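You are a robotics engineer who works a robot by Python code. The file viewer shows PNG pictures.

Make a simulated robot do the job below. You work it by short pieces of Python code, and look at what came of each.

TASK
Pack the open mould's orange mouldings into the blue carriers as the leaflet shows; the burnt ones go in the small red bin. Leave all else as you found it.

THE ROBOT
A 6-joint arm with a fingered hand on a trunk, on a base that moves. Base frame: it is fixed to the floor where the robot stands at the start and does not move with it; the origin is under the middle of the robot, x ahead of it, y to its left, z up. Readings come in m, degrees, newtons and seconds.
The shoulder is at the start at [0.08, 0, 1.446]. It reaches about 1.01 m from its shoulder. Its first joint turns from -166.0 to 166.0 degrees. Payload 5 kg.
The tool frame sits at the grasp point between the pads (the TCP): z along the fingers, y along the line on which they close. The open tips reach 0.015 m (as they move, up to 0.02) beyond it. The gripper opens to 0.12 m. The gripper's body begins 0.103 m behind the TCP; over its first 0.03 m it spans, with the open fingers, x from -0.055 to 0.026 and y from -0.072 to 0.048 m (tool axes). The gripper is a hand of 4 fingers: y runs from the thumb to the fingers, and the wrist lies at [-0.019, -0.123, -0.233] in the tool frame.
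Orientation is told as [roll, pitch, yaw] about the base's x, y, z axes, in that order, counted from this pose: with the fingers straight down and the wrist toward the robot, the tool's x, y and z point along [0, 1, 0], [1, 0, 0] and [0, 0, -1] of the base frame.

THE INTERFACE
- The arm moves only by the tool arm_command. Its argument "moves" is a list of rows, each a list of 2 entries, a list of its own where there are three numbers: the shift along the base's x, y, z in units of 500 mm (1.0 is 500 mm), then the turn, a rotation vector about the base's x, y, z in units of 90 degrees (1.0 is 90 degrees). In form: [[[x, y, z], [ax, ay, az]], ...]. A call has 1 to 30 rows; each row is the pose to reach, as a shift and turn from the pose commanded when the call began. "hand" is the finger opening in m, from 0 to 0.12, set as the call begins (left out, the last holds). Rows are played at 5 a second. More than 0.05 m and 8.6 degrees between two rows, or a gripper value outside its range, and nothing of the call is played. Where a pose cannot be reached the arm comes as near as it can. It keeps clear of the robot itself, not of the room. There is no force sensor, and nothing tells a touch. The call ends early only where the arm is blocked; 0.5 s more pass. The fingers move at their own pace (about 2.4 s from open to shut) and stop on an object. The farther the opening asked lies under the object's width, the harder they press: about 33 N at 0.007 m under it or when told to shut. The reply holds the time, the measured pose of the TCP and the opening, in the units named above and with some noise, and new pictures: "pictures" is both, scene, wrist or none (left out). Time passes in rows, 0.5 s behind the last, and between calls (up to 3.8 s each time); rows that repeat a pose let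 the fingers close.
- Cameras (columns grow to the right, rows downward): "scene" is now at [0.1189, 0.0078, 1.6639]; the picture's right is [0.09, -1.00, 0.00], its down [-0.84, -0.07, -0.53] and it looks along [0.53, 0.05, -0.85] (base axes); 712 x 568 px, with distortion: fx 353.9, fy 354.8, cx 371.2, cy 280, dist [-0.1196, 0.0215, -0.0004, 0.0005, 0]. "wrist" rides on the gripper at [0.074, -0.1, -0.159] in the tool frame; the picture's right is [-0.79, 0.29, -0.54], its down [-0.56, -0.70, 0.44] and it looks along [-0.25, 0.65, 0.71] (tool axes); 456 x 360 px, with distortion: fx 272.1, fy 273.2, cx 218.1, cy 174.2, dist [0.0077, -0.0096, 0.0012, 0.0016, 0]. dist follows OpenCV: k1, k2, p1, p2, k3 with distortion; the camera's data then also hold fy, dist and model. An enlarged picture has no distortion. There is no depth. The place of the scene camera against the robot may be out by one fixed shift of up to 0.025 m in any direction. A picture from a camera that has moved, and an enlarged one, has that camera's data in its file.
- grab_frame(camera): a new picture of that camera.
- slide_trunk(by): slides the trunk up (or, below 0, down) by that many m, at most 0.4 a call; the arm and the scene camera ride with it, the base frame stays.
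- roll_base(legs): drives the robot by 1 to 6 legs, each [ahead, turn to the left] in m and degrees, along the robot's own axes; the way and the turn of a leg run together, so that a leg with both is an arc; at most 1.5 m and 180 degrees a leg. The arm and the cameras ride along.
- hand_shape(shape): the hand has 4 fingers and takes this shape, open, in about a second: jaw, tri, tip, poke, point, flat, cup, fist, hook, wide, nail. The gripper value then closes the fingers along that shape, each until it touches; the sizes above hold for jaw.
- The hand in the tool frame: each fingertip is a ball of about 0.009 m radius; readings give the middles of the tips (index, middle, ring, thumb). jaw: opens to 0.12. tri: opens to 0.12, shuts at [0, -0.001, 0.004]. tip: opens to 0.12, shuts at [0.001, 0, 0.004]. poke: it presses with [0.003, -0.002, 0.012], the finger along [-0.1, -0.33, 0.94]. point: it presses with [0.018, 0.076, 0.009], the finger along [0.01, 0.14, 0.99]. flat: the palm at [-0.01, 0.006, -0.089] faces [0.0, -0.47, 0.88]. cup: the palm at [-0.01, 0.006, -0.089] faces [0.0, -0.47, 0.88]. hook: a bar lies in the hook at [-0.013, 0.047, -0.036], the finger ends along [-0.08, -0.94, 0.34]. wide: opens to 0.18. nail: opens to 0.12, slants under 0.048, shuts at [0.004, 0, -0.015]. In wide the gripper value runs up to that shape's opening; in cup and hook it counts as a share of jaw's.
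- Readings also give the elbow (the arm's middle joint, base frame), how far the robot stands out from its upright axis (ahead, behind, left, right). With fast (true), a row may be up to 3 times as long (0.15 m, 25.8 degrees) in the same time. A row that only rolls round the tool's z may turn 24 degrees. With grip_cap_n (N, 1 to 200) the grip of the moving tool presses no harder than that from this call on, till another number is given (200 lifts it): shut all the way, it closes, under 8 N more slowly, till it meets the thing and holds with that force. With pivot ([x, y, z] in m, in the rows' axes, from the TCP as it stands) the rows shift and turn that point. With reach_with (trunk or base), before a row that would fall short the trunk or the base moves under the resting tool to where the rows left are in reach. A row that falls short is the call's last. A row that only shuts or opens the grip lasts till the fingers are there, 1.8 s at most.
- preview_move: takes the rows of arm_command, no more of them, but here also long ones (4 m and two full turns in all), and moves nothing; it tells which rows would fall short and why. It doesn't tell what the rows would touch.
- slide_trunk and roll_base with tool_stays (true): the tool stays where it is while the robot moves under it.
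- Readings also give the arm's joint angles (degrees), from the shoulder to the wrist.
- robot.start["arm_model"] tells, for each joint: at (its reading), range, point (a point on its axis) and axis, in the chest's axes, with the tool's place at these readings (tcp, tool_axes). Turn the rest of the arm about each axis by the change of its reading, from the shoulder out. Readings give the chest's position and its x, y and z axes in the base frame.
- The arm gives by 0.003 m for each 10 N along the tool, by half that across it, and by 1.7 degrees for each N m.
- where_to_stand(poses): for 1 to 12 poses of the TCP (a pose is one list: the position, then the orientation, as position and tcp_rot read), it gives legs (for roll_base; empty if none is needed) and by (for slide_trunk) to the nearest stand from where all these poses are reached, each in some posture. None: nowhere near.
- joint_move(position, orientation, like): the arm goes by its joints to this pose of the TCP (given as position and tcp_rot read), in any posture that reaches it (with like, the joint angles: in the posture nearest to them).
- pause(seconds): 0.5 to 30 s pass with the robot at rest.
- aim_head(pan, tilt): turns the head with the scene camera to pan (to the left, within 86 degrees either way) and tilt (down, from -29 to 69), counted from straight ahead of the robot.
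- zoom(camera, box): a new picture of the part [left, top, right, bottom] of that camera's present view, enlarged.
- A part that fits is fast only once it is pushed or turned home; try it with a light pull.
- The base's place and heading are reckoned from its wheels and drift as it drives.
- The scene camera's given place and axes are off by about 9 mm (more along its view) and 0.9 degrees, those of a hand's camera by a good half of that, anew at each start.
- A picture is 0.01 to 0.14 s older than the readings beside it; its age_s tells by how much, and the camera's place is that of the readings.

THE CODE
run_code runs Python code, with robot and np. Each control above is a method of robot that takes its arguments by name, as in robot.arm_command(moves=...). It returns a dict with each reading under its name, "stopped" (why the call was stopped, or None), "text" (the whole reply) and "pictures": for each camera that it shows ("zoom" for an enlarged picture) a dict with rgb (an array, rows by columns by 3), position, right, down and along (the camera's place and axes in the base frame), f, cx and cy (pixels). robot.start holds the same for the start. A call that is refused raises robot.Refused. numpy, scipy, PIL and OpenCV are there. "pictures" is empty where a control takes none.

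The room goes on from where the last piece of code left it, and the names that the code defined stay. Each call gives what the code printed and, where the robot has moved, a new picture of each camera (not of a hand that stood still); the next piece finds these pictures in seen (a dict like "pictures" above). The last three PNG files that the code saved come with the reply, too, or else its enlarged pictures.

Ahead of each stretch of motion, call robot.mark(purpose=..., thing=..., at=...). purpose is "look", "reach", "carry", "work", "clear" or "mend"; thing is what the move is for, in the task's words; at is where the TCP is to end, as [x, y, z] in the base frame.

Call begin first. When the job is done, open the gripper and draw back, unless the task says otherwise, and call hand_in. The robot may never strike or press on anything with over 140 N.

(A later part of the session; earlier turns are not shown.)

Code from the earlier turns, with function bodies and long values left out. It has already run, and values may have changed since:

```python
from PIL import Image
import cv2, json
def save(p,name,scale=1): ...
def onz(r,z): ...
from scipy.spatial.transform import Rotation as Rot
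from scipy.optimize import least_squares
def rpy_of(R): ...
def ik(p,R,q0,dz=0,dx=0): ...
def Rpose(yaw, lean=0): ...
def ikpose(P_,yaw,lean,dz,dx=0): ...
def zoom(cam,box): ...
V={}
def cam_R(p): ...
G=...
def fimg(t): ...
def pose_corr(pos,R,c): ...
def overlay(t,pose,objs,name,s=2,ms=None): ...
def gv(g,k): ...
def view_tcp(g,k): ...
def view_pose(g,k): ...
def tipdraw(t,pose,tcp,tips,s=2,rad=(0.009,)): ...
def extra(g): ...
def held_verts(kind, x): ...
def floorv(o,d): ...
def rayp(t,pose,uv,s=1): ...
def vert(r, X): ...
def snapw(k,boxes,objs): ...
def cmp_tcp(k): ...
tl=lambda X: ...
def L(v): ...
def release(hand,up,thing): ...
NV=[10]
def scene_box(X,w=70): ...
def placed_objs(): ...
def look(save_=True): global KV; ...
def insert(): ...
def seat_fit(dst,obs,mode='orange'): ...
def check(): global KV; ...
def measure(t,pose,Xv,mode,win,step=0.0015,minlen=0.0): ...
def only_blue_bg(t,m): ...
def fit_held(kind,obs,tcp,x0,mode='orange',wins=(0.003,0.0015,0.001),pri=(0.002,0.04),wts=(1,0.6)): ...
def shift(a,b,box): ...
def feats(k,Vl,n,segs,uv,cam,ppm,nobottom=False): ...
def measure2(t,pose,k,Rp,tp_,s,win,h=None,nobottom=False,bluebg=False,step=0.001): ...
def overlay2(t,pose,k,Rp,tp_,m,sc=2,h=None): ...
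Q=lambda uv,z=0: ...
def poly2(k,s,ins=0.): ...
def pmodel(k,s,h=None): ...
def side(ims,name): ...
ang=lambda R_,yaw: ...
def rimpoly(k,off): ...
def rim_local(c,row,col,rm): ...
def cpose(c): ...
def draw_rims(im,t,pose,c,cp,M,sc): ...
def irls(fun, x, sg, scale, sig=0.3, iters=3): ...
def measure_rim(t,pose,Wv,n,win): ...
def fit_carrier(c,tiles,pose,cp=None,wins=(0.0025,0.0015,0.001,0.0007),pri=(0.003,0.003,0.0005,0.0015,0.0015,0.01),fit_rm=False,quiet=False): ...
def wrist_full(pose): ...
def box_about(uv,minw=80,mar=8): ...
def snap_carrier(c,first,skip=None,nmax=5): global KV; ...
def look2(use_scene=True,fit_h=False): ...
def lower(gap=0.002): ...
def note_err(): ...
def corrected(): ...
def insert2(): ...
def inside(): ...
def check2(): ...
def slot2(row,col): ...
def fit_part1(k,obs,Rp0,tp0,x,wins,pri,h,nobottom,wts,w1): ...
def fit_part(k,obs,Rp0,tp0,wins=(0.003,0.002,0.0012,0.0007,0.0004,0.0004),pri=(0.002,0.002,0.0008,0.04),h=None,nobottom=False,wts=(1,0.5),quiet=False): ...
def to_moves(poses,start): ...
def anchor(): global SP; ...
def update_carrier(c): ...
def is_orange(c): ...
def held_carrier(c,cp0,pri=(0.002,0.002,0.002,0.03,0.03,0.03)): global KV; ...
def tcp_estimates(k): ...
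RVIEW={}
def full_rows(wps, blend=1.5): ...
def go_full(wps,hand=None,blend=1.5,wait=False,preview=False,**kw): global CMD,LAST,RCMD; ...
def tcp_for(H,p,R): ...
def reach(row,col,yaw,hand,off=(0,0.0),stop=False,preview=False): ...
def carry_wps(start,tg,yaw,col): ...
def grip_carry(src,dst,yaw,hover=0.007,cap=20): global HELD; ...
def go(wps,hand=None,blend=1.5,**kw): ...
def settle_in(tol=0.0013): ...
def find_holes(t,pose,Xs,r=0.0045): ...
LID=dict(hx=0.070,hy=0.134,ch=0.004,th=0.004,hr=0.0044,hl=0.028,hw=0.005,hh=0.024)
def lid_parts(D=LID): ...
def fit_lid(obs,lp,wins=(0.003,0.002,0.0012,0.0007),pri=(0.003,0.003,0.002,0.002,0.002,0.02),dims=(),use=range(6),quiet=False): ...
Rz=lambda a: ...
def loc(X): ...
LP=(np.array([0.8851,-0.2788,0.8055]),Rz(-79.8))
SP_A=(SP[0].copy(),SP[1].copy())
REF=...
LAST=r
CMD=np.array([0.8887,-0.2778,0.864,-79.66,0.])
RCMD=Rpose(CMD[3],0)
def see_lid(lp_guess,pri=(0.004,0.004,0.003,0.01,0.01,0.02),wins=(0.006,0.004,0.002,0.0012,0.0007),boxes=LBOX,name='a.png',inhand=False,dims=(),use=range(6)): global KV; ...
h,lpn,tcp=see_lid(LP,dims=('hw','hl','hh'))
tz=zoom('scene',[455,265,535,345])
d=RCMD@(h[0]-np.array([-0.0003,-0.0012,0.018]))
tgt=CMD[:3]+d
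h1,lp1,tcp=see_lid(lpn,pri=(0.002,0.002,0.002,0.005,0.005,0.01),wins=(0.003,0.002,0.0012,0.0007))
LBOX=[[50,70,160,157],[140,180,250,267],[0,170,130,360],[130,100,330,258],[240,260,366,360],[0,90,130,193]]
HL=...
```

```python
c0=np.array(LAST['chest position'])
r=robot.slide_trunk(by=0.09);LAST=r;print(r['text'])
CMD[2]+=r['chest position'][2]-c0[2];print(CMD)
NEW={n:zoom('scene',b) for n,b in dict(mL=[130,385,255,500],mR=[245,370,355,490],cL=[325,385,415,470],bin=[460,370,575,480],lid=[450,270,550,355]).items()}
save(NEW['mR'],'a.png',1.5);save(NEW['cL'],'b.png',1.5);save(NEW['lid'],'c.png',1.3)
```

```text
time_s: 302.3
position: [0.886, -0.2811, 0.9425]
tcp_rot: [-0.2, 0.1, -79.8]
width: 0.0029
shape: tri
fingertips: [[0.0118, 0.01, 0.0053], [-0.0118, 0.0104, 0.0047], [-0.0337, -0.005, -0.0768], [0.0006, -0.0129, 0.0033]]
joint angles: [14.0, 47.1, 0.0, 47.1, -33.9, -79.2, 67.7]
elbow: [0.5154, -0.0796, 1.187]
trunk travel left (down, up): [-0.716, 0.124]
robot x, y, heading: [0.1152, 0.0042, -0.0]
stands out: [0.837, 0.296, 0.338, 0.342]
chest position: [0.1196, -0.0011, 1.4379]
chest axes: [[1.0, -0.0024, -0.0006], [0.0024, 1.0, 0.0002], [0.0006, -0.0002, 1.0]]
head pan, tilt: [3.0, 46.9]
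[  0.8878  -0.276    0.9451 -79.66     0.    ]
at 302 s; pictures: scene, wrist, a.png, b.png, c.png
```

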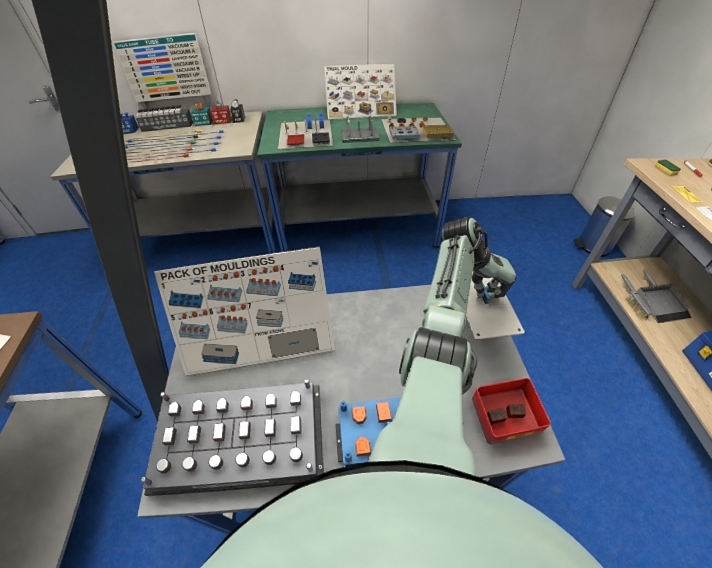

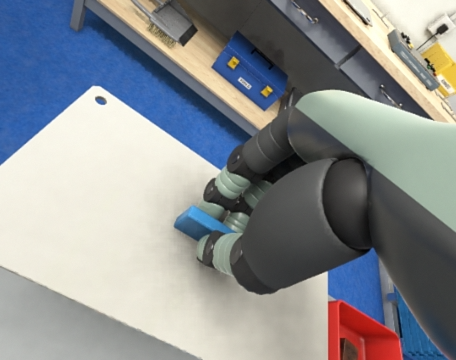

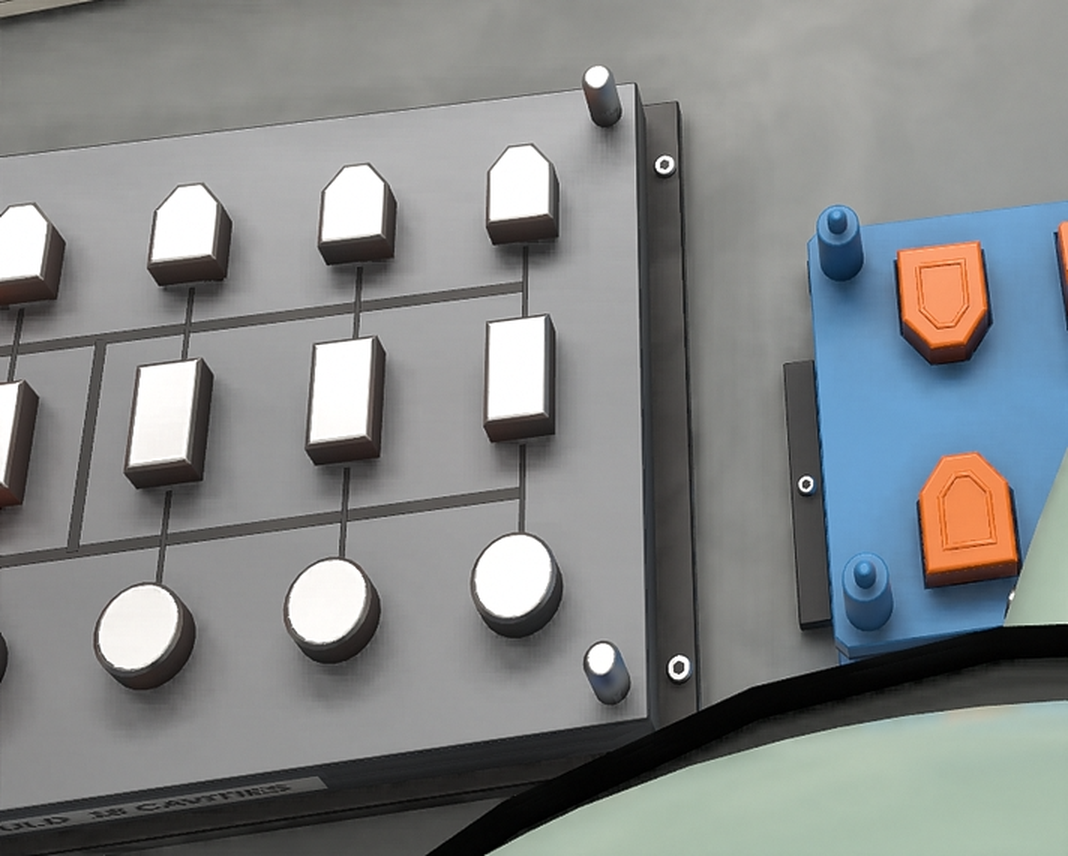

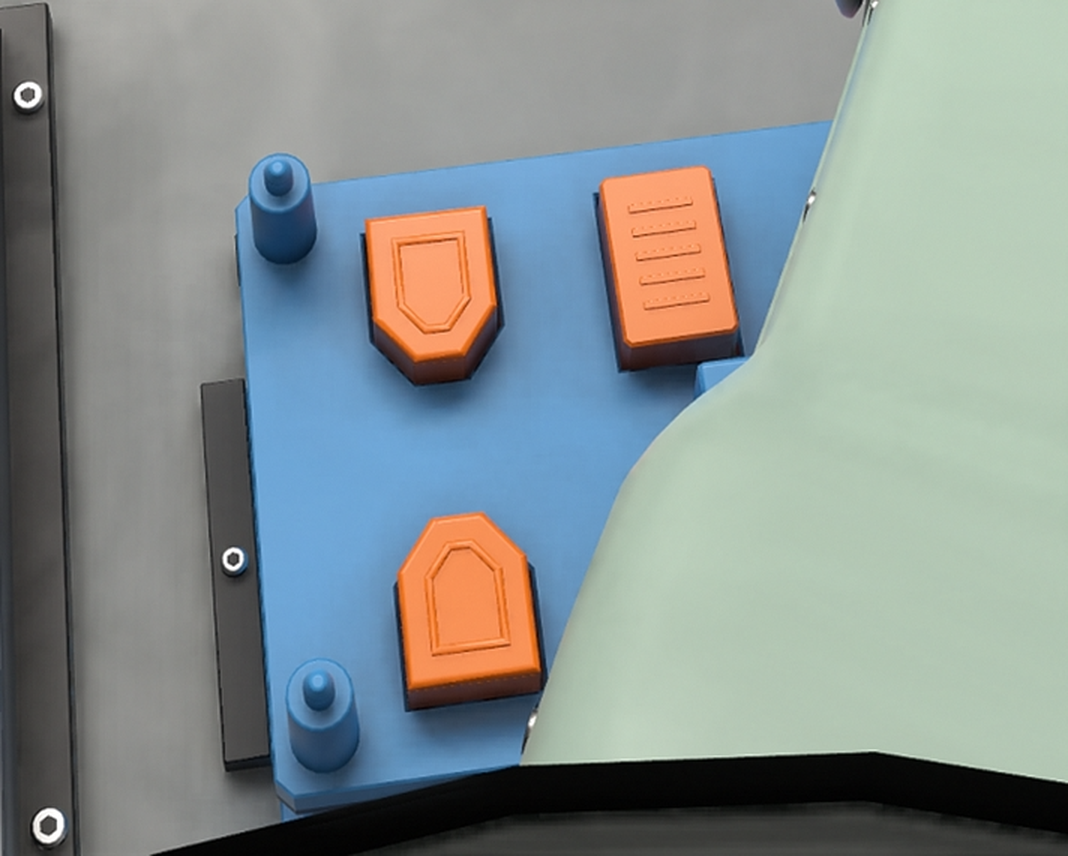

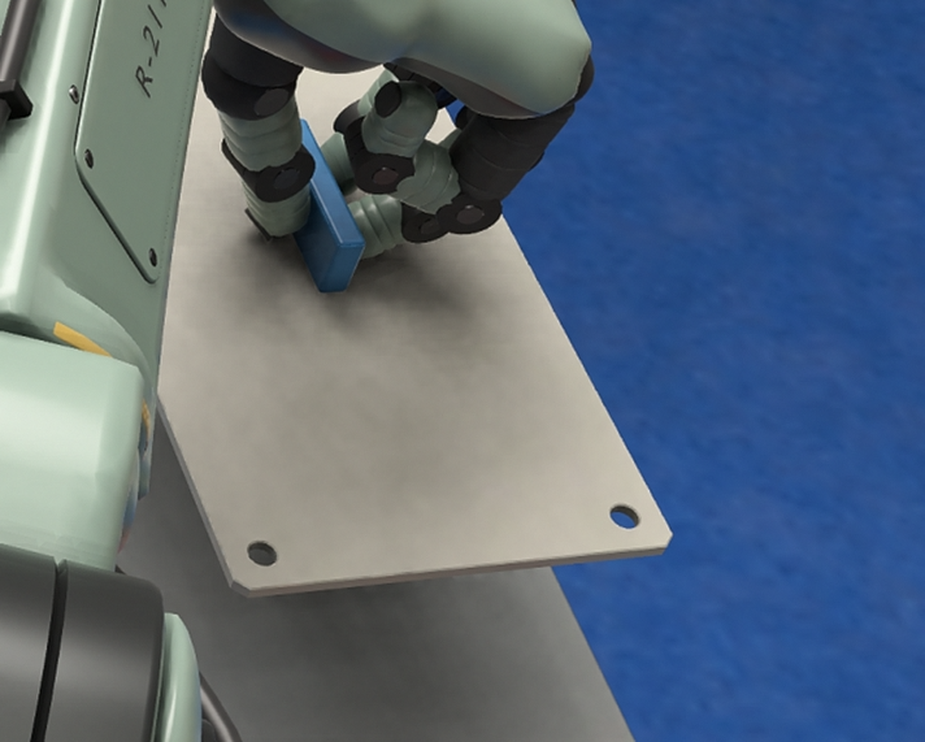

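```python
def blobs(t,thr=205,amin=60):
    g=np.asarray(t['rgb']).astype(float).min(-1);m=(g>thr).astype('uint8')
    from scipy.ndimage import binary_fill_holes
    m=binary_fill_holes(cv2.morphologyEx(m,cv2.MORPH_CLOSE,np.ones((3,3),'uint8'))).astype('uint8')
    n,lab,st,ce=cv2.connectedComponentsWithStats(m);H,W=g.shape
    return [(ce[i],st[i,4]) for i in range(1,n) if st[i,4]>amin and st[i,0]>1 and st[i,1]>1 and st[i,0]+st[i,2]<W-1 and st[i,1]+st[i,3]<H-1]
def rep_pose(t): return pose_corr(np.array(t['position'],float),cam_R(t),gv(G,'cs')+gv(G,'s1'))
print('rep A',rep_pose(REF['mR'])[0],SP_A[0],np.degrees(Rot.from_matrix(rep_pose(REF['mR'])[1]@SP_A[1].T).as_rotvec()))
ZC=0.8454+0.022
PA=[]
for n in('mL','mR'):
    for c,a in blobs(REF[n],amin=700): PA.append(onz(rayp(REF[n],SP_A,c),ZC))
PA=np.array(PA);Rm=Rz(G['myaw']);print(((PA-[G['mx'],G['my'],0])@Rm*1000).round(1)[:,:2].tolist())
S0=rep_pose(NEW['mR']);print(S0)
PB=[]
for n in('mL','mR'):
    for c,a in blobs(NEW[n],amin=700): PB.append((NEW[n],c,onz(rayp(NEW[n],S0,c),ZC)))
pairs=[]
for t,c,X in PB:
    dd=np.linalg.norm(PA-X,axis=1)
    if dd.min()<0.01: pairs.append((t,c,PA[dd<0.01].mean(0)));print(((X-pairs[-1][2])*1000).round(1)[:2],end=' ')
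```

```text
rep A [0.1165 0.0115 1.7859] [0.1166 0.0117 1.7858] [ 0.009  -0.0019  0.0046]
[[65.5, -181.4], [65.5, -121.8], [65.5, -62.2], [65.5, -2.7], [-1.9, -181.4], [-2.0, -121.9], [-2.0, -62.3], [-2.1, -2.8], [132.1, -300.7], [132.0, -240.9], [132.0, -181.4], [132.1, -121.8], [65.4, -300.6], [65.5, -241.0], [65.5, -181.5], [65.5, -121.8], [-1.8, -300.7], [-1.9, -241.1], [-1.9, -181.4]]
(array([0.2363, 0.0107, 1.6766]), array([[ 0.0527, -0.7329,  0.6782],
       [-0.9986, -0.0462,  0.0276],
       [ 0.0111, -0.6787, -0.7343]]))
[ 2.1 -0.5] [ 2.1 -0.5] [ 2.1 -0.3] [ 2.2 -0.4] [ 2.2 -0.5] [ 2.3 -0.5] [ 2.1 -0.5] [ 2.1 -0.5] [ 2.2 -0.5] [ 1.9 -0.2] [ 2.  -0.4] [ 2.2 -0.5] [ 2.2 -0.2] [ 2.2 -0.3] [ 2.2 -0.4] [ 2.1 -0.3] [ 2.1 -0.3] [ 2.1 -0.5]
at 302 s; pictures: none, as the robot has not moved
```

```python
ZC=0.861
def core_pts(tiles,pose): return [(t,c,onz(rayp(t,pose,c),ZC)) for t in tiles for c,a in blobs(t,amin=700)]
PA=np.array([X for _,_,X in core_pts([REF['mL'],REF['mR']],SP_A)])
print(((PA-[G['mx'],G['my'],0])@Rm*1000).round(1)[:,:2].tolist())
def relocalise(tiles,S0,pri=(0.003,0.003,0.0005,0.0015,0.0015,0.003)):
    pr=[]
    for t,c,X in core_pts(tiles,S0):
        dd=np.linalg.norm(PA-X,axis=1)
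        if dd.min()<0.008: pr.append((t,c,PA[dd<0.008].mean(0)))
    P_=lambda x:(S0[0]+x[:3],Rot.from_rotvec(x[3:]).as_matrix()@S0[1])
    f=lambda x:np.concatenate([(onz(rayp(t,P_(x),c),ZC)-X)[:2]*1000 for t,c,X in pr])
    x,rr=irls(f,np.zeros(6),np.array(pri),0.3,sig=0.12,iters=1) if False else (None,None)
    s=least_squares(lambda x:np.r_[f(x)/0.12,x/np.array(pri)],np.zeros(6),x_scale=1e-3)
    print(' cam',len(pr),'rms',f(s.x).std().round(3),(s.x[:3]*1000).round(2),np.degrees(s.x[3:]).round(3));return P_(s.x)
SP=relocalise([NEW['mL'],NEW['mR']],rep_pose(NEW['mR']))
def post(sx,sy,cp=None):
    p,R=cp or cpose(2);an=np.linspace(0,2*np.pi,20,endpoint=False)
    ring=lambda r,z:p+np.c_[sx*0.058+r*np.cos(an),sy*0.122+r*np.sin(an),0*an+z]@R.T
    return ring(0.0075,0.030),np.r_[ring(0.00325,0.030),ring(0.00325,0.035),ring(0.0016,0.040)],ring(0.0016,0.040),ring(0.0075,0)
def draw_posts(t,pose,name,s=2,extra=[]):
    return overlay(t,pose,[v for sx in(1,-1) for sy in(1,-1) for v in post(sx,sy)]+extra,name,s)
tp=[zoom('scene',[325,392,385,440]),zoom('scene',[325,425,385,473])]
i1=draw_posts(tp[0],SP,None,2);i2=draw_posts(tp[1],SP,None,2);i3=draw_posts(REF['cL'],SP_A,None,2.7)
Image.fromarray(np.hstack([i1[50:500,200:750],i2[500:950,250:800]])).save('a.png');Image.fromarray(np.hstack([i3[180:630,250:800],i3[850:1300,300:850]])).save('b.png')
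cp,M=fit_carrier(2,[NEW['cL']],SP,pri=(0.002,0.002,0.00005,0.0002,0.0002,0.002))
cp,M=fit_carrier(2,[REF['cL']],SP_A,pri=(0.002,0.002,0.00005,0.0002,0.0002,0.002))
HL2,lp3,tcp=see_lid(HL,inhand=True,pri=(0.002,0.002,0.002,0.03,0.03,0.02),wins=(0.002,0.0012,0.0007),boxes=LBOX,name='c.png')
lps,_,Ms=fit_lid([(NEW['lid'],SP)],lp3,pri=(0.003,0.003,0.002,0.01,0.01,0.02),wins=(0.004,0.003,0.002,0.001,0.0007))
```

```text
[[68.5, -179.8], [68.5, -119.9], [68.5, -59.8], [68.5, 0.1], [0.7, -179.8], [0.6, -119.9], [0.5, -59.9], [0.4, 0.0], [135.6, -300.0], [135.5, -239.8], [135.4, -179.8], [135.5, -119.8], [68.4, -299.9], [68.5, -239.9], [68.6, -179.9], [68.5, -119.9], [0.7, -299.9], [0.6, -239.9], [0.7, -179.9]]
 cam 18 rms 0.068 [-0.95  0.21  0.13] [-0.008  0.037  0.012]
 carrier n 67 med 0.112 shift [-0.72  0.13 -0.  ] [-0.    0.    0.03] sd [0.21 0.12 0.05] 
 carrier n 139 med 0.119 shift [-2.77 -0.2  -0.  ] [-0.    0.    0.08] sd [0.17 0.08 0.05] 
 lid n [(0, 22), (1, 16), (5, 46), (0, 48), (3, 4), (5, 31), (0, 22), (5, 43), (0, 17), (0, 25), (1, 16)] med 0.046 at [ 0.8863 -0.2783  0.9256] [ -0.26   1.49 -78.89] {} sd [0.09 0.09 0.13]
 in hand [ 0.13 -1.46 17.26] tcp [ 0.8864 -0.2797  0.9429] [ -0.09   0.05 -79.75] tcp-cmd [-1.3 -3.8 -2.2]
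 lid n [(0, 86), (2, 16), (4, 16), (5, 37)] med 0.074 at [ 0.8853 -0.2786  0.9246] [ -0.36   1.53 -78.92] {} sd [0.87 0.6  1.29]
at 302 s; pictures: a.png, b.png, c.png
```

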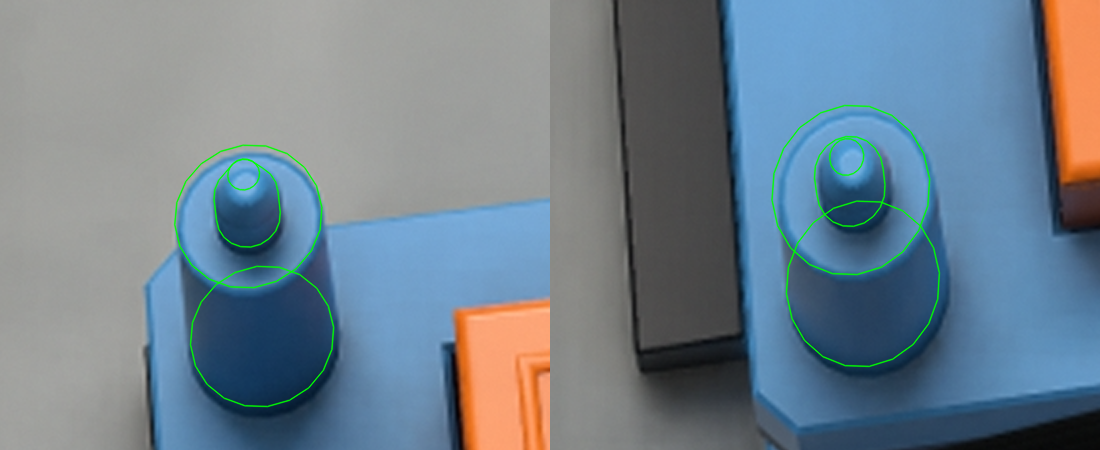

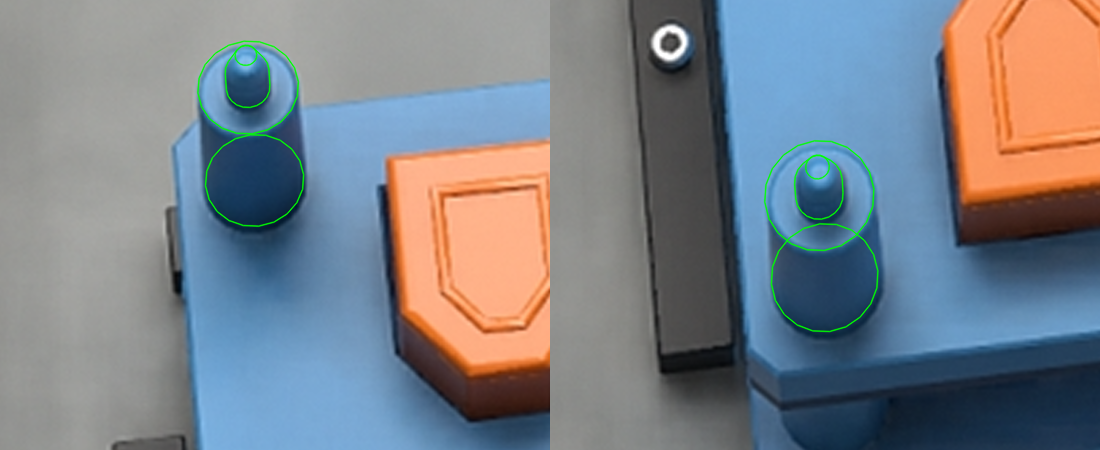

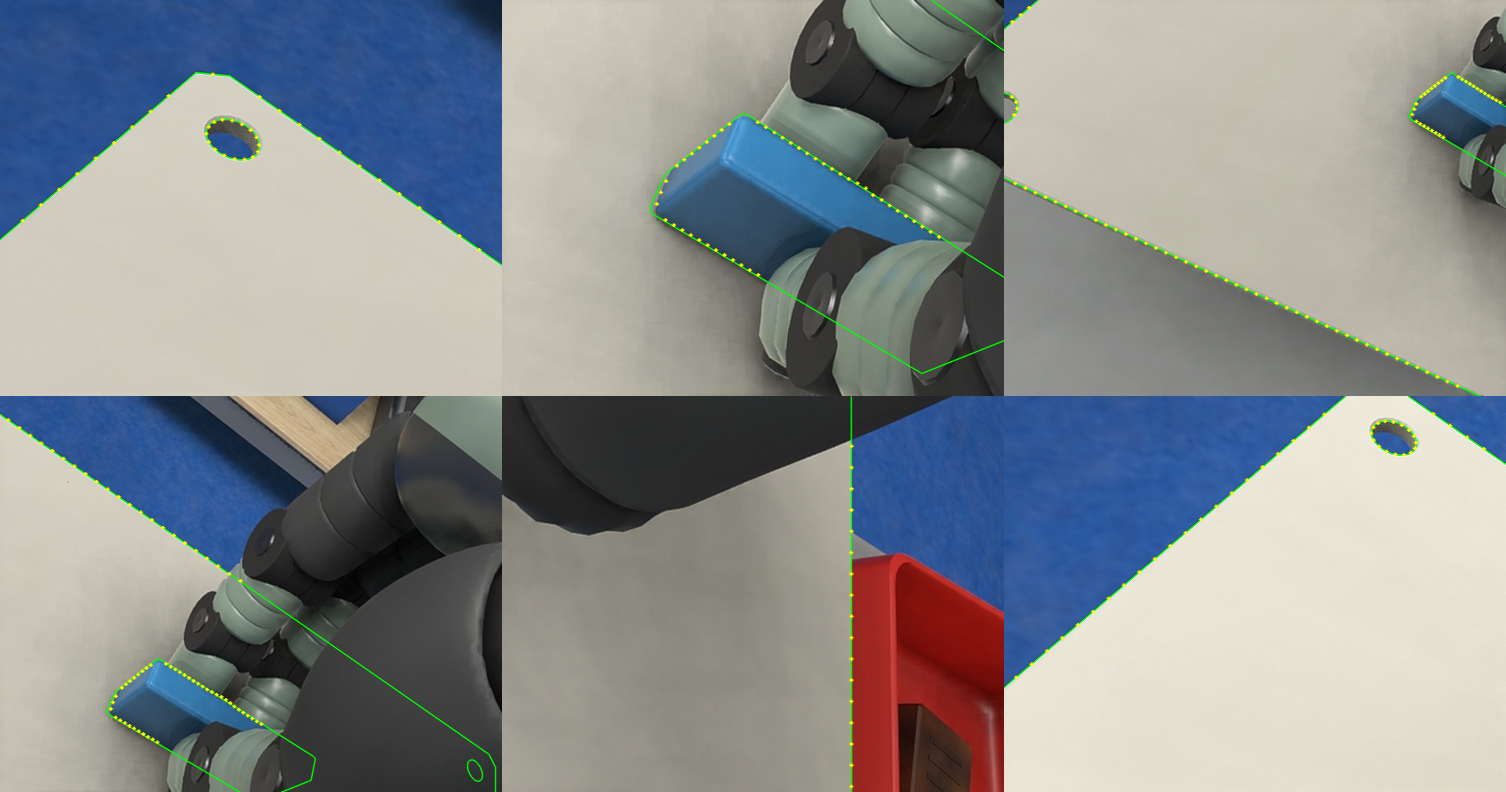

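```python
G['c2x'],G['c2y'],G['c2yaw']=0.5345,-0.0456,10.4
HL=HL2;LID['th']=0.005
pT,RT=tcp_for(HL,np.array([G['c2x'],G['c2y'],0.9095]),Rz(G['c2yaw']))
pT=pT+[0.0012,0.0013,0.0013];print(pT,rpy_of(RT))
print('leaflet corner',onz(rayp(seen['scene'],SP,(332,350)),0.8))
wps=[(np.r_[pT[:2],0.945],RT,0.035),(pT,RT,0.012)]
go_full(wps,preview=True)
print(ik(pT,RT,ikpose(pT,10,0,-0.0073,0.119)[0],-0.0073,0.119),len(full_rows(wps)))
ro=full_rows(wps);print(np.c_[ro[:,:3],np.degrees(ro[:,5])].round(3))
```

```text
[ 0.5367 -0.0443  0.9281] [ 0.1858 -1.4379  9.5331]
leaflet corner [0.7662 0.141  0.8   ]
would fall short: row 14, 15, 16 (row 14: the arm would meet the robot's body; short by 0.007 m and 1.0 degrees; the last pose is in reach with the trunk moved by -0.05 m; with reach_with the robot looks for a place from which the rows are in reach)
fingertips at the last pose, as now bent (base frame): [[0.543, -0.035, 0.921], [0.547, -0.059, 0.921], [0.534, -0.083, 1.002], [0.522, -0.051, 0.922]]
(array([ 21.8834, -18.1806,   0.    , 134.9893,  19.1799, -83.1759, -27.8515]), np.float64(1.2836953722228372e-15)) 16
[[ 0.879 -0.27   0.945  2.315]
 [ 0.855 -0.254  0.945  8.445]
 [ 0.828 -0.236  0.945 15.292]
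 [ 0.801 -0.218  0.945 22.139]
 [ 0.774 -0.201  0.945 28.986]
 [ 0.747 -0.183  0.945 35.833]
 [ 0.72  -0.165  0.945 42.68 ]
 [ 0.693 -0.147  0.945 49.527]
 [ 0.666 -0.13   0.945 56.374]
 [ 0.639 -0.112  0.945 63.221]
 [ 0.612 -0.094  0.945 70.068]
 [ 0.585 -0.076  0.945 76.915]
 [ 0.558 -0.058  0.945 83.762]
 [ 0.54  -0.046  0.941 88.408]
 [ 0.537 -0.044  0.932 89.19 ]
 [ 0.537 -0.044  0.928 89.19 ]]
at 302 s; pictures: scene, wrist
```

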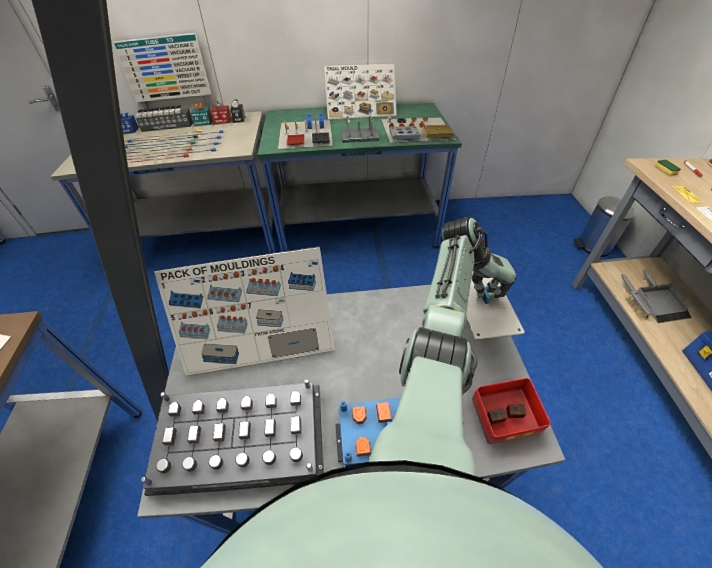

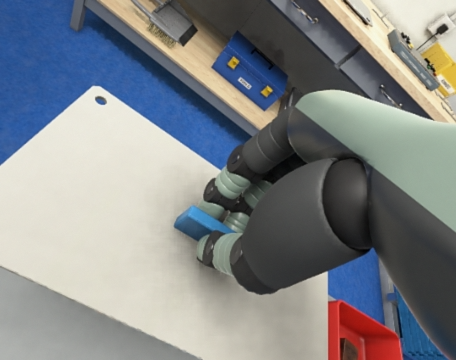

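```python
c0=np.array(LAST['chest position']);p0=np.array(LAST['position'])
robot.mark(purpose='carry',thing='lid',at=[0.535,-0.0454,0.912])
r=robot.roll_base(legs=[[-0.115,0]]);LAST=r;print(r['text'])
```

```text
time_s: 303.8
position: [0.7709, -0.2787, 0.9405]
tcp_rot: [-0.2, 0.1, -79.8]
width: 0.0035
shape: tri
fingertips: [[0.0111, 0.011, 0.0044], [-0.0118, 0.0104, 0.0047], [-0.0337, -0.005, -0.0768], [0.0006, -0.0129, 0.0033]]
joint angles: [14.0, 47.1, 0.0, 47.2, -33.9, -79.2, 67.7]
elbow: [0.395, -0.0782, 1.1896]
trunk travel left (down, up): [-0.717, 0.123]
robot x, y, heading: [0.0009, -0.0005, -0.1]
stands out: [0.839, 0.296, 0.338, 0.342]
chest position: [0.0038, -0.001, 1.4374]
chest axes: [[1.0, -0.0015, -0.0022], [0.0015, 1.0, 0.0001], [0.0022, -0.0001, 1.0]]
head pan, tilt: [3.0, 46.9]
at 304 s; pictures: scene, wrist
```

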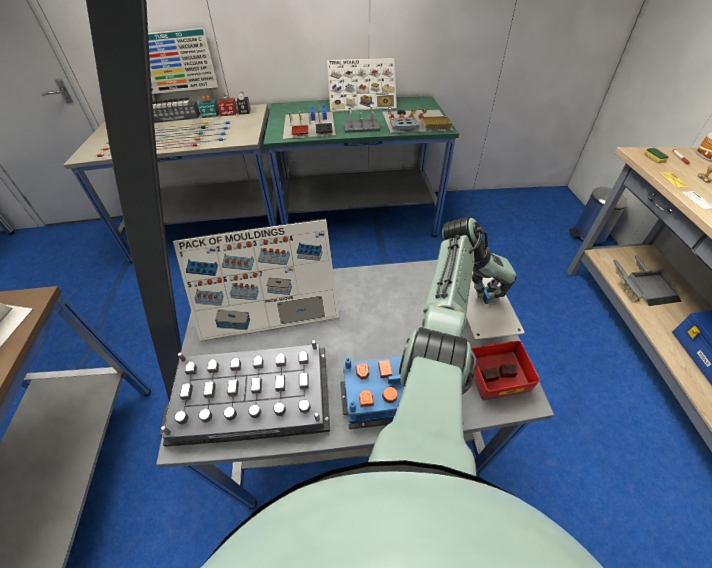

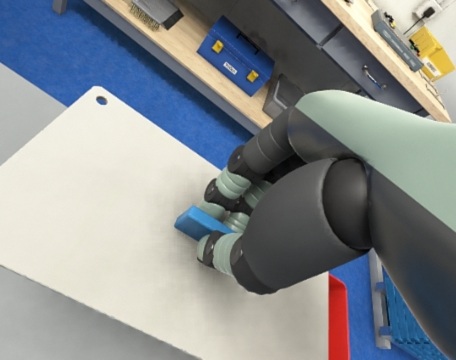

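```python
MB=dict(mL=[155,355,265,450],mR=[245,335,355,435])
NEW={n:zoom('scene',b) for n,b in dict(MB,cL=[335,345,415,430],lid=[450,270,550,355]).items()}
S0=rep_pose(NEW['mR']);print(S0[0])
SP=relocalise([NEW['mL'],NEW['mR']],S0);print(SP[0])
CMD=np.array([0.7693,-0.2777,0.9451,-79.71,0.]);RCMD=Rpose(CMD[3],0)
HL2,lp3,tcp=see_lid(HL,inhand=True,pri=(0.002,0.002,0.002,0.03,0.03,0.02),wins=(0.002,0.0012,0.0007),boxes=LBOX,name='c.png')
print({n:(e[0].round(4),rpy_of(e[1]).round(2)) for n,e in tcp_estimates(KV).items()})
lps,_,Ms=fit_lid([(NEW['lid'],SP)],lp3,pri=(0.003,0.003,0.002,0.01,0.01,0.02),wins=(0.004,0.003,0.002,0.001,0.0007))
tp=[zoom('scene',[325,345,385,393]),zoom('scene',[325,385,385,433])]
i1=draw_posts(tp[0],SP,None,2);i2=draw_posts(tp[1],SP,None,2)
Image.fromarray(np.hstack([i1[150:750,300:900],i2[250:850,350:950]])).save('a.png')
HL=HL2
pT,RT=tcp_for(HL,np.array([G['c2x'],G['c2y'],0.9095]),Rz(G['c2yaw']))
pT=pT+[0.0003,0.0003,0.0013];print(pT,rpy_of(RT))
wps=[(np.r_[pT[:2],0.945],RT,0.035),(pT,RT,0.012)]
go_full(wps+[(pT-[0,0,0.018],RT,0.01)],preview=True)
```

```text
[0.1217 0.0105 1.6764]
 cam 19 rms 0.097 [0.24 0.45 0.3 ] [ 0.     0.008 -0.029]
[0.1219 0.011  1.6767]
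 lid n [(0, 22), (1, 16), (5, 45), (0, 47), (3, 5), (5, 34), (0, 22), (5, 43), (0, 17), (0, 25), (1, 16)] med 0.05 at [ 0.7699 -0.2781  0.9251] [ -0.32   1.37 -79.08] {} sd [0.09 0.09 0.13]
 in hand [-0.14 -1.45 17.23] tcp [ 0.7703 -0.2795  0.9423] [ -0.07   0.02 -79.73] tcp-cmd [ 1.  -1.8 -2.8]
{'cmd': (array([ 0.7693, -0.2777,  0.9451]), array([  0.  ,   0.  , -79.71])), 'read': (array([ 0.7709, -0.2787,  0.9405]), array([ -0.2,   0.1, -79.8])), 'fk': (array([ 0.7716, -0.2797,  0.9426]), array([  0.04,   0.04, -79.69])), 'cam': (array([ 0.7694, -0.2819,  0.941 ]), array([ -0.12,  -0.04, -79.7 ]))}
 lid n [(0, 86), (2, 16), (4, 16), (5, 37)] med 0.075 at [ 0.7709 -0.2783  0.9245] [ -0.43   1.5  -79.12] {} sd [0.87 0.59 1.28]
[ 0.5358 -0.0451  0.9281] [ 0.2628 -1.3472  9.7521]
every row is in reach
fingertips at the last pose, as now bent (base frame): [[0.543, -0.035, 0.903], [0.547, -0.058, 0.903], [0.534, -0.082, 0.984], [0.523, -0.05, 0.904]]
at 304 s; pictures: scene, wrist, c.png, a.png
```

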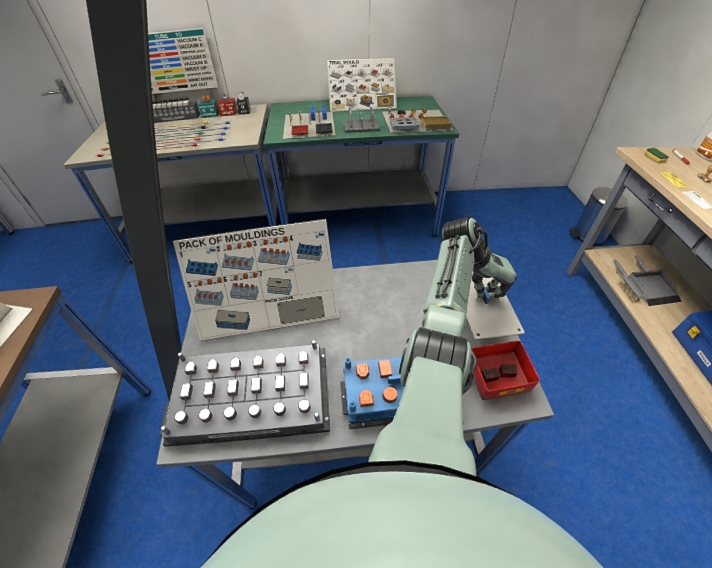

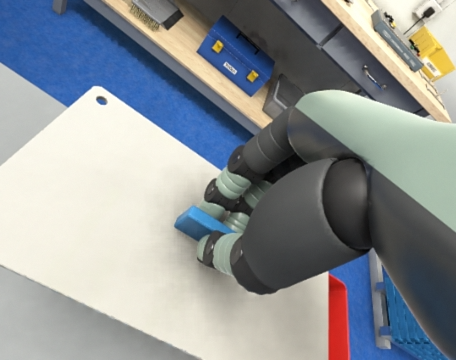

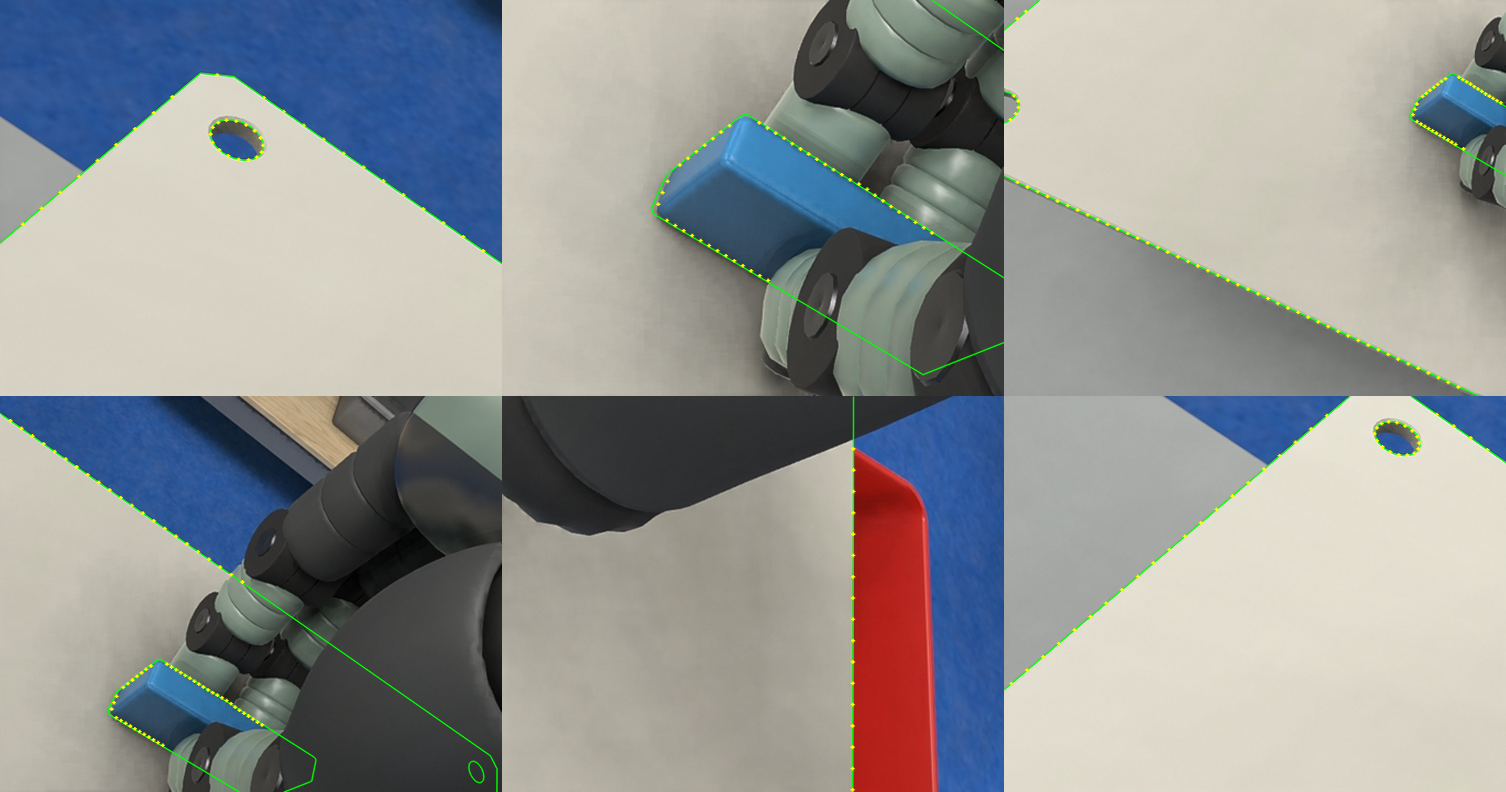

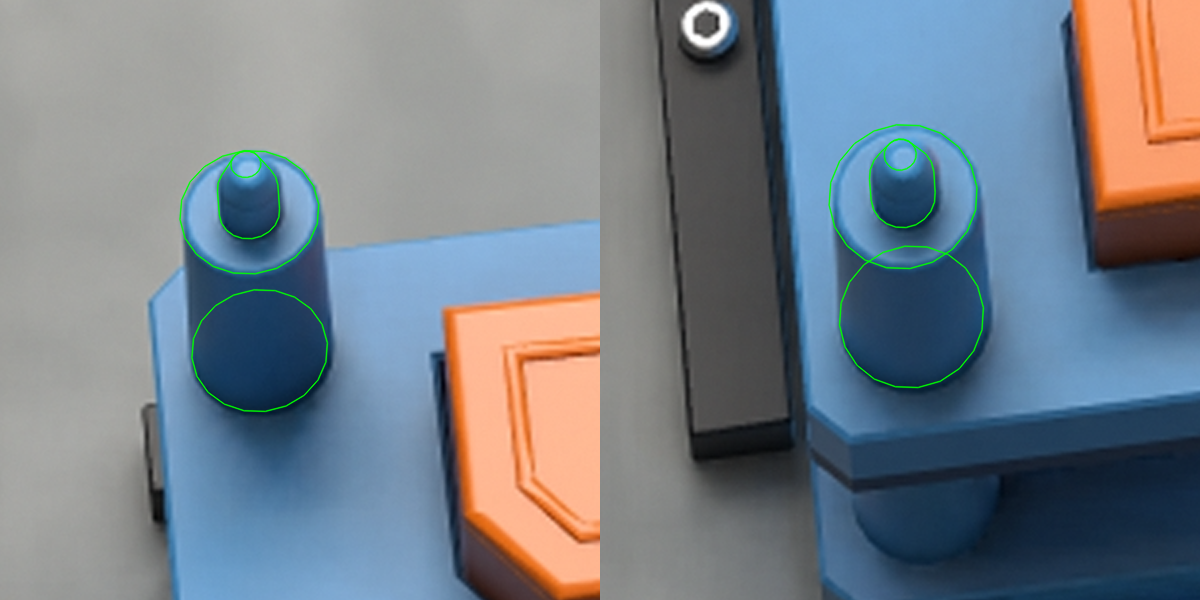

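```python
pT=pT+[-0.001,0,0.0007]
wps=[(np.r_[pT[:2],0.945],RT,0.035),(pT,RT,0.012)]
go_full(wps)
NEW={n:zoom('scene',b) for n,b in dict(MB,L=[325,340,405,410],R=[400,330,480,410],all=[325,325,475,440]).items()}
SP=relocalise([NEW['mL'],NEW['mR']],rep_pose(NEW['mR']));print(SP[0])
HL2,lp3,tcp=see_lid(HL,inhand=True,pri=(0.002,0.002,0.002,0.03,0.03,0.02),wins=(0.003,0.002,0.0012,0.0007),boxes=LBOX,name='c.png')
save(NEW['all'],'b.png',1.8)
```

```text
t 307.4 pos [0.5352, -0.0476, 0.9265] rot [0.0, -1.0, 9.6] err mm [ 0.4 -2.5 -2.3] w 0.0026 tips [0.0165, 0.0065, 0.0026] [-0.0009, -0.0141, 0.0025] q [14.8, -2.0, 0.0, 120.5, 15.0, -83.2, -21.4] chest [0.0012, -0.0001, 1.4377] 
 cam 19 rms 0.094 [-0.25  0.62  0.33] [-0.017 -0.025 -0.033]
[0.1181 0.0113 1.677 ]
 lid n [(1, 4), (5, 12), (0, 3), (5, 8), (0, 5), (5, 15), (0, 6), (0, 3), (1, 4)] med 0.211 at [ 0.5324 -0.0484  0.9107] [ 1.57 -0.08 10.63] {} sd [0.37 0.18 0.44]
 in hand [-1.5  -2.82 16.89] tcp [ 0.5345 -0.0466  0.9276] [ 0.14 -1.2   9.63] tcp-cmd [-0.3 -1.5 -1.1]
at 307 s; pictures: scene, wrist, c.png, b.png
```

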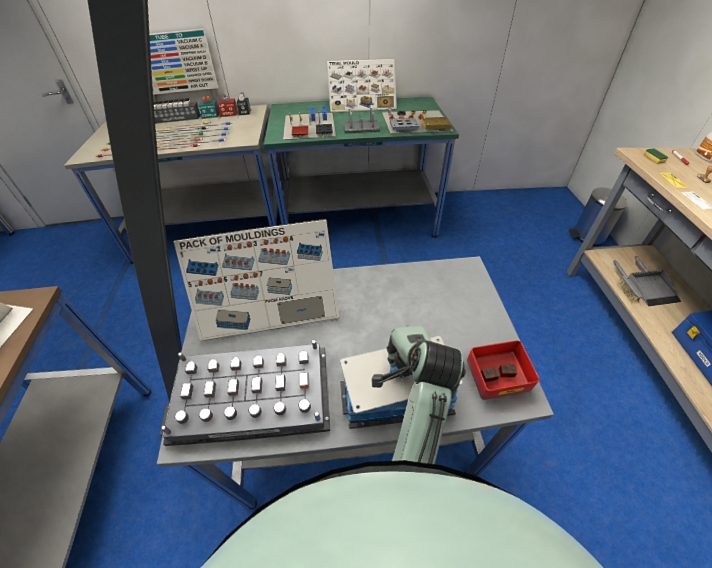

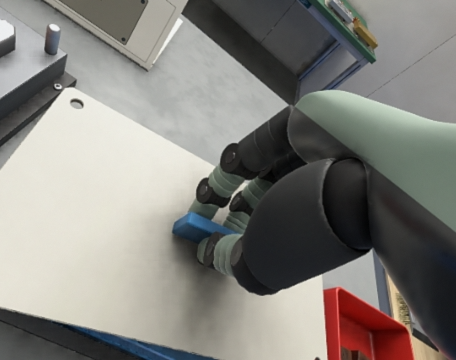

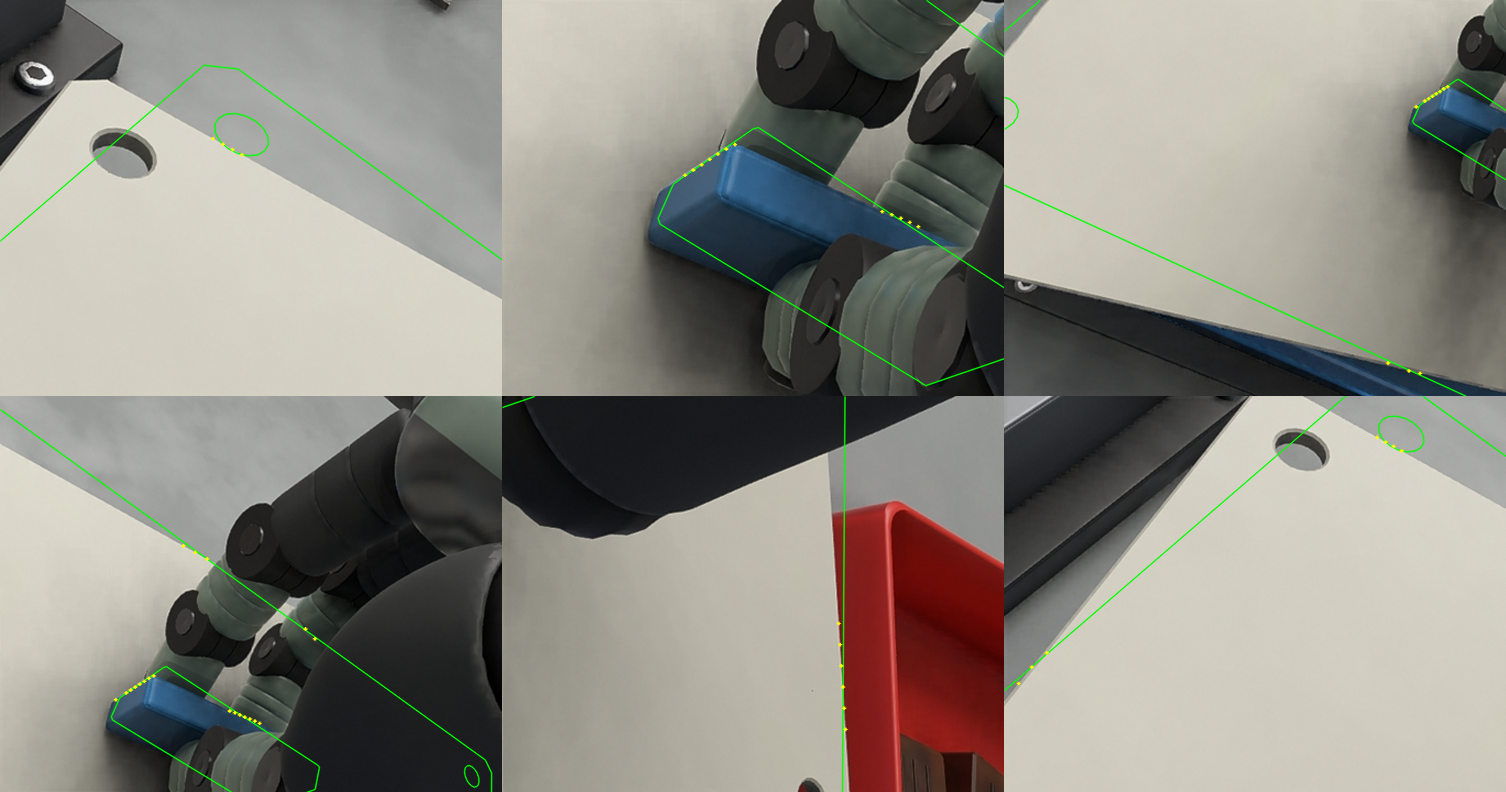

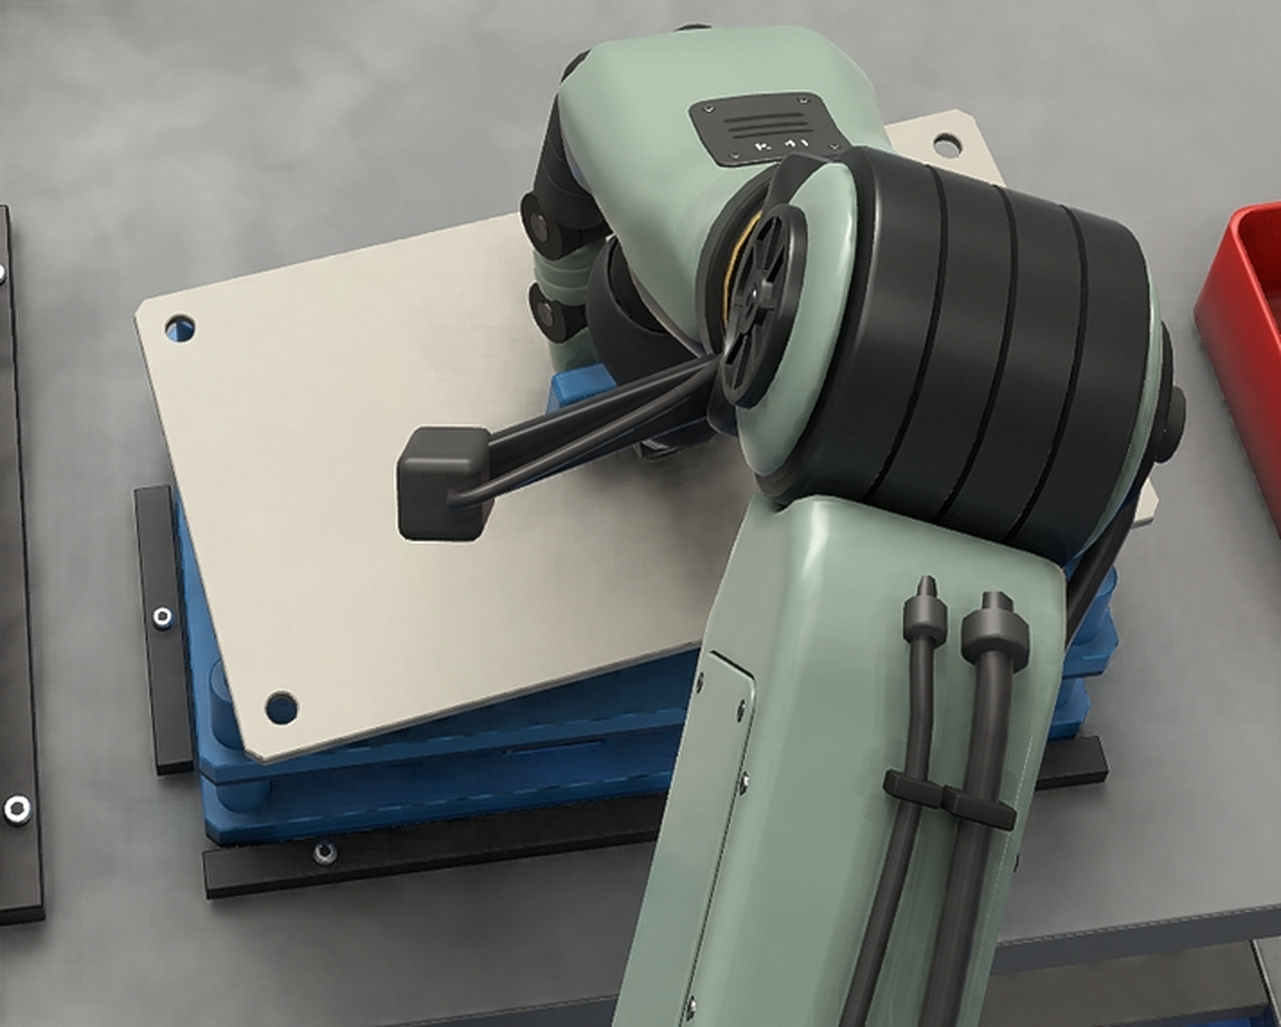

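```python
print(LAST['fingertips'],LAST['width'])
tA=NEW['all']
obs=[(tA,SP,(180,329),1.8,(0.058,0.122)),(tA,SP,(282,708),1.8,(-0.058,0.122)),(tA,SP,(947,146),1.8,(0.058,-0.122))]
wpz=view_pose(G,KV)
obs.append((V[KV][0],wpz,(123,154),1.1,(0.058,0.122)))
def pnp(obs,p0,R0_):
    P_=lambda x:(p0+x[:3],Rot.from_rotvec(x[3:]).as_matrix()@R0_)
    def f(x):
        p,R=P_(x);out=[]
        for t,pose,uv,s,l in obs:
            o,d=rayp(t,pose,uv,s);out.append(np.cross(p+R@np.r_[l,0]-o,d)*1000)
        return np.r_[np.concatenate(out)/0.3,x[2]/0.003,x[3:5]/0.05]
    s=least_squares(f,np.zeros(6),x_scale=1e-3);print(np.abs(s.fun).max());return P_(s.x)
lg=pnp(obs,np.array([0.534,-0.046,0.909]),Rz(18));print(lg[0],Rot.from_matrix(lg[1]).as_euler('xyz',degrees=True))
LBOX=[[20,70,130,157],[140,180,250,267],[0,200,200,360],[110,100,310,258],[240,260,366,360],[0,90,130,193]]
HL2,lp3,tcp=see_lid(lg,pri=(0.003,0.003,0.003,0.03,0.03,0.02),wins=(0.006,0.004,0.003,0.002,0.0012,0.0007),boxes=LBOX,name='c.png')
lps,_,Ms=fit_lid([(NEW['L'],SP),(NEW['R'],SP)],lp3,pri=(0.003,0.003,0.002,0.01,0.01,0.02),wins=(0.003,0.002,0.001,0.0007))
def corners(lp): return np.array([lp[0]+lp[1]@[sx*0.058,sy*0.122,-0.005] for sx in(1,-1) for sy in(1,-1)])
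print(corners(lp3),corners(lps))
ims=[overlay(t,SP,[lps[0]+v@lps[1].T for v,_ in lid_parts()]+[v for sx in(1,-1) for sy in(1,-1) for v in post(sx,sy)],None,1.2,[m for tt,_,_,m in Ms if tt is t]) for t in (NEW['L'],NEW['R'])]
hh=min(i.shape[0] for i in ims);Image.fromarray(np.hstack([i[:hh] for i in ims])).save('a.png')
save(zoom('wrist',[160,150,290,280]),'b.png',2)
```

```text
[[0.0165, 0.0065, 0.0026], [-0.012, 0.0104, 0.0049], [-0.0337, -0.005, -0.0768], [-0.0009, -0.0141, 0.0025]] 0.0026
1.1280750848755943
[ 0.5328 -0.0467  0.9116] [ 1.5981 -0.8928 19.4968]
 lid n [(0, 24), (1, 16), (5, 34), (0, 36), (5, 13), (0, 26), (5, 33), (0, 16), (4, 4), (0, 28), (1, 16)] med 0.092 at [ 0.5327 -0.0464  0.9103] [ 1.62 -1.7  19.56] {} sd [0.15 0.1  0.15]
 in hand [ 0.47 -2.17 17.29] tcp [ 0.5345 -0.0466  0.9276] [ 0.14 -1.2   9.63] tcp-cmd [-0.3 -1.5 -1.1]
 lid n [(0, 83), (1, 16), (3, 16), (5, 12), (0, 30), (2, 16), (4, 4), (5, 9)] med 0.095 at [ 0.534  -0.0468  0.9093] [ 1.36 -1.45 19.29] {} sd [0.44 0.1  0.87]
[[ 0.5465  0.0881  0.9105]
 [ 0.6283 -0.1417  0.9036]
 [ 0.4372  0.0493  0.907 ]
 [ 0.519  -0.1805  0.9001]] [[ 0.5484  0.0876  0.9086]
 [ 0.6291 -0.1426  0.9028]
 [ 0.439   0.0493  0.9057]
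 [ 0.5197 -0.1809  0.8999]]
at 307 s; pictures: c.png, a.png, b.png
```

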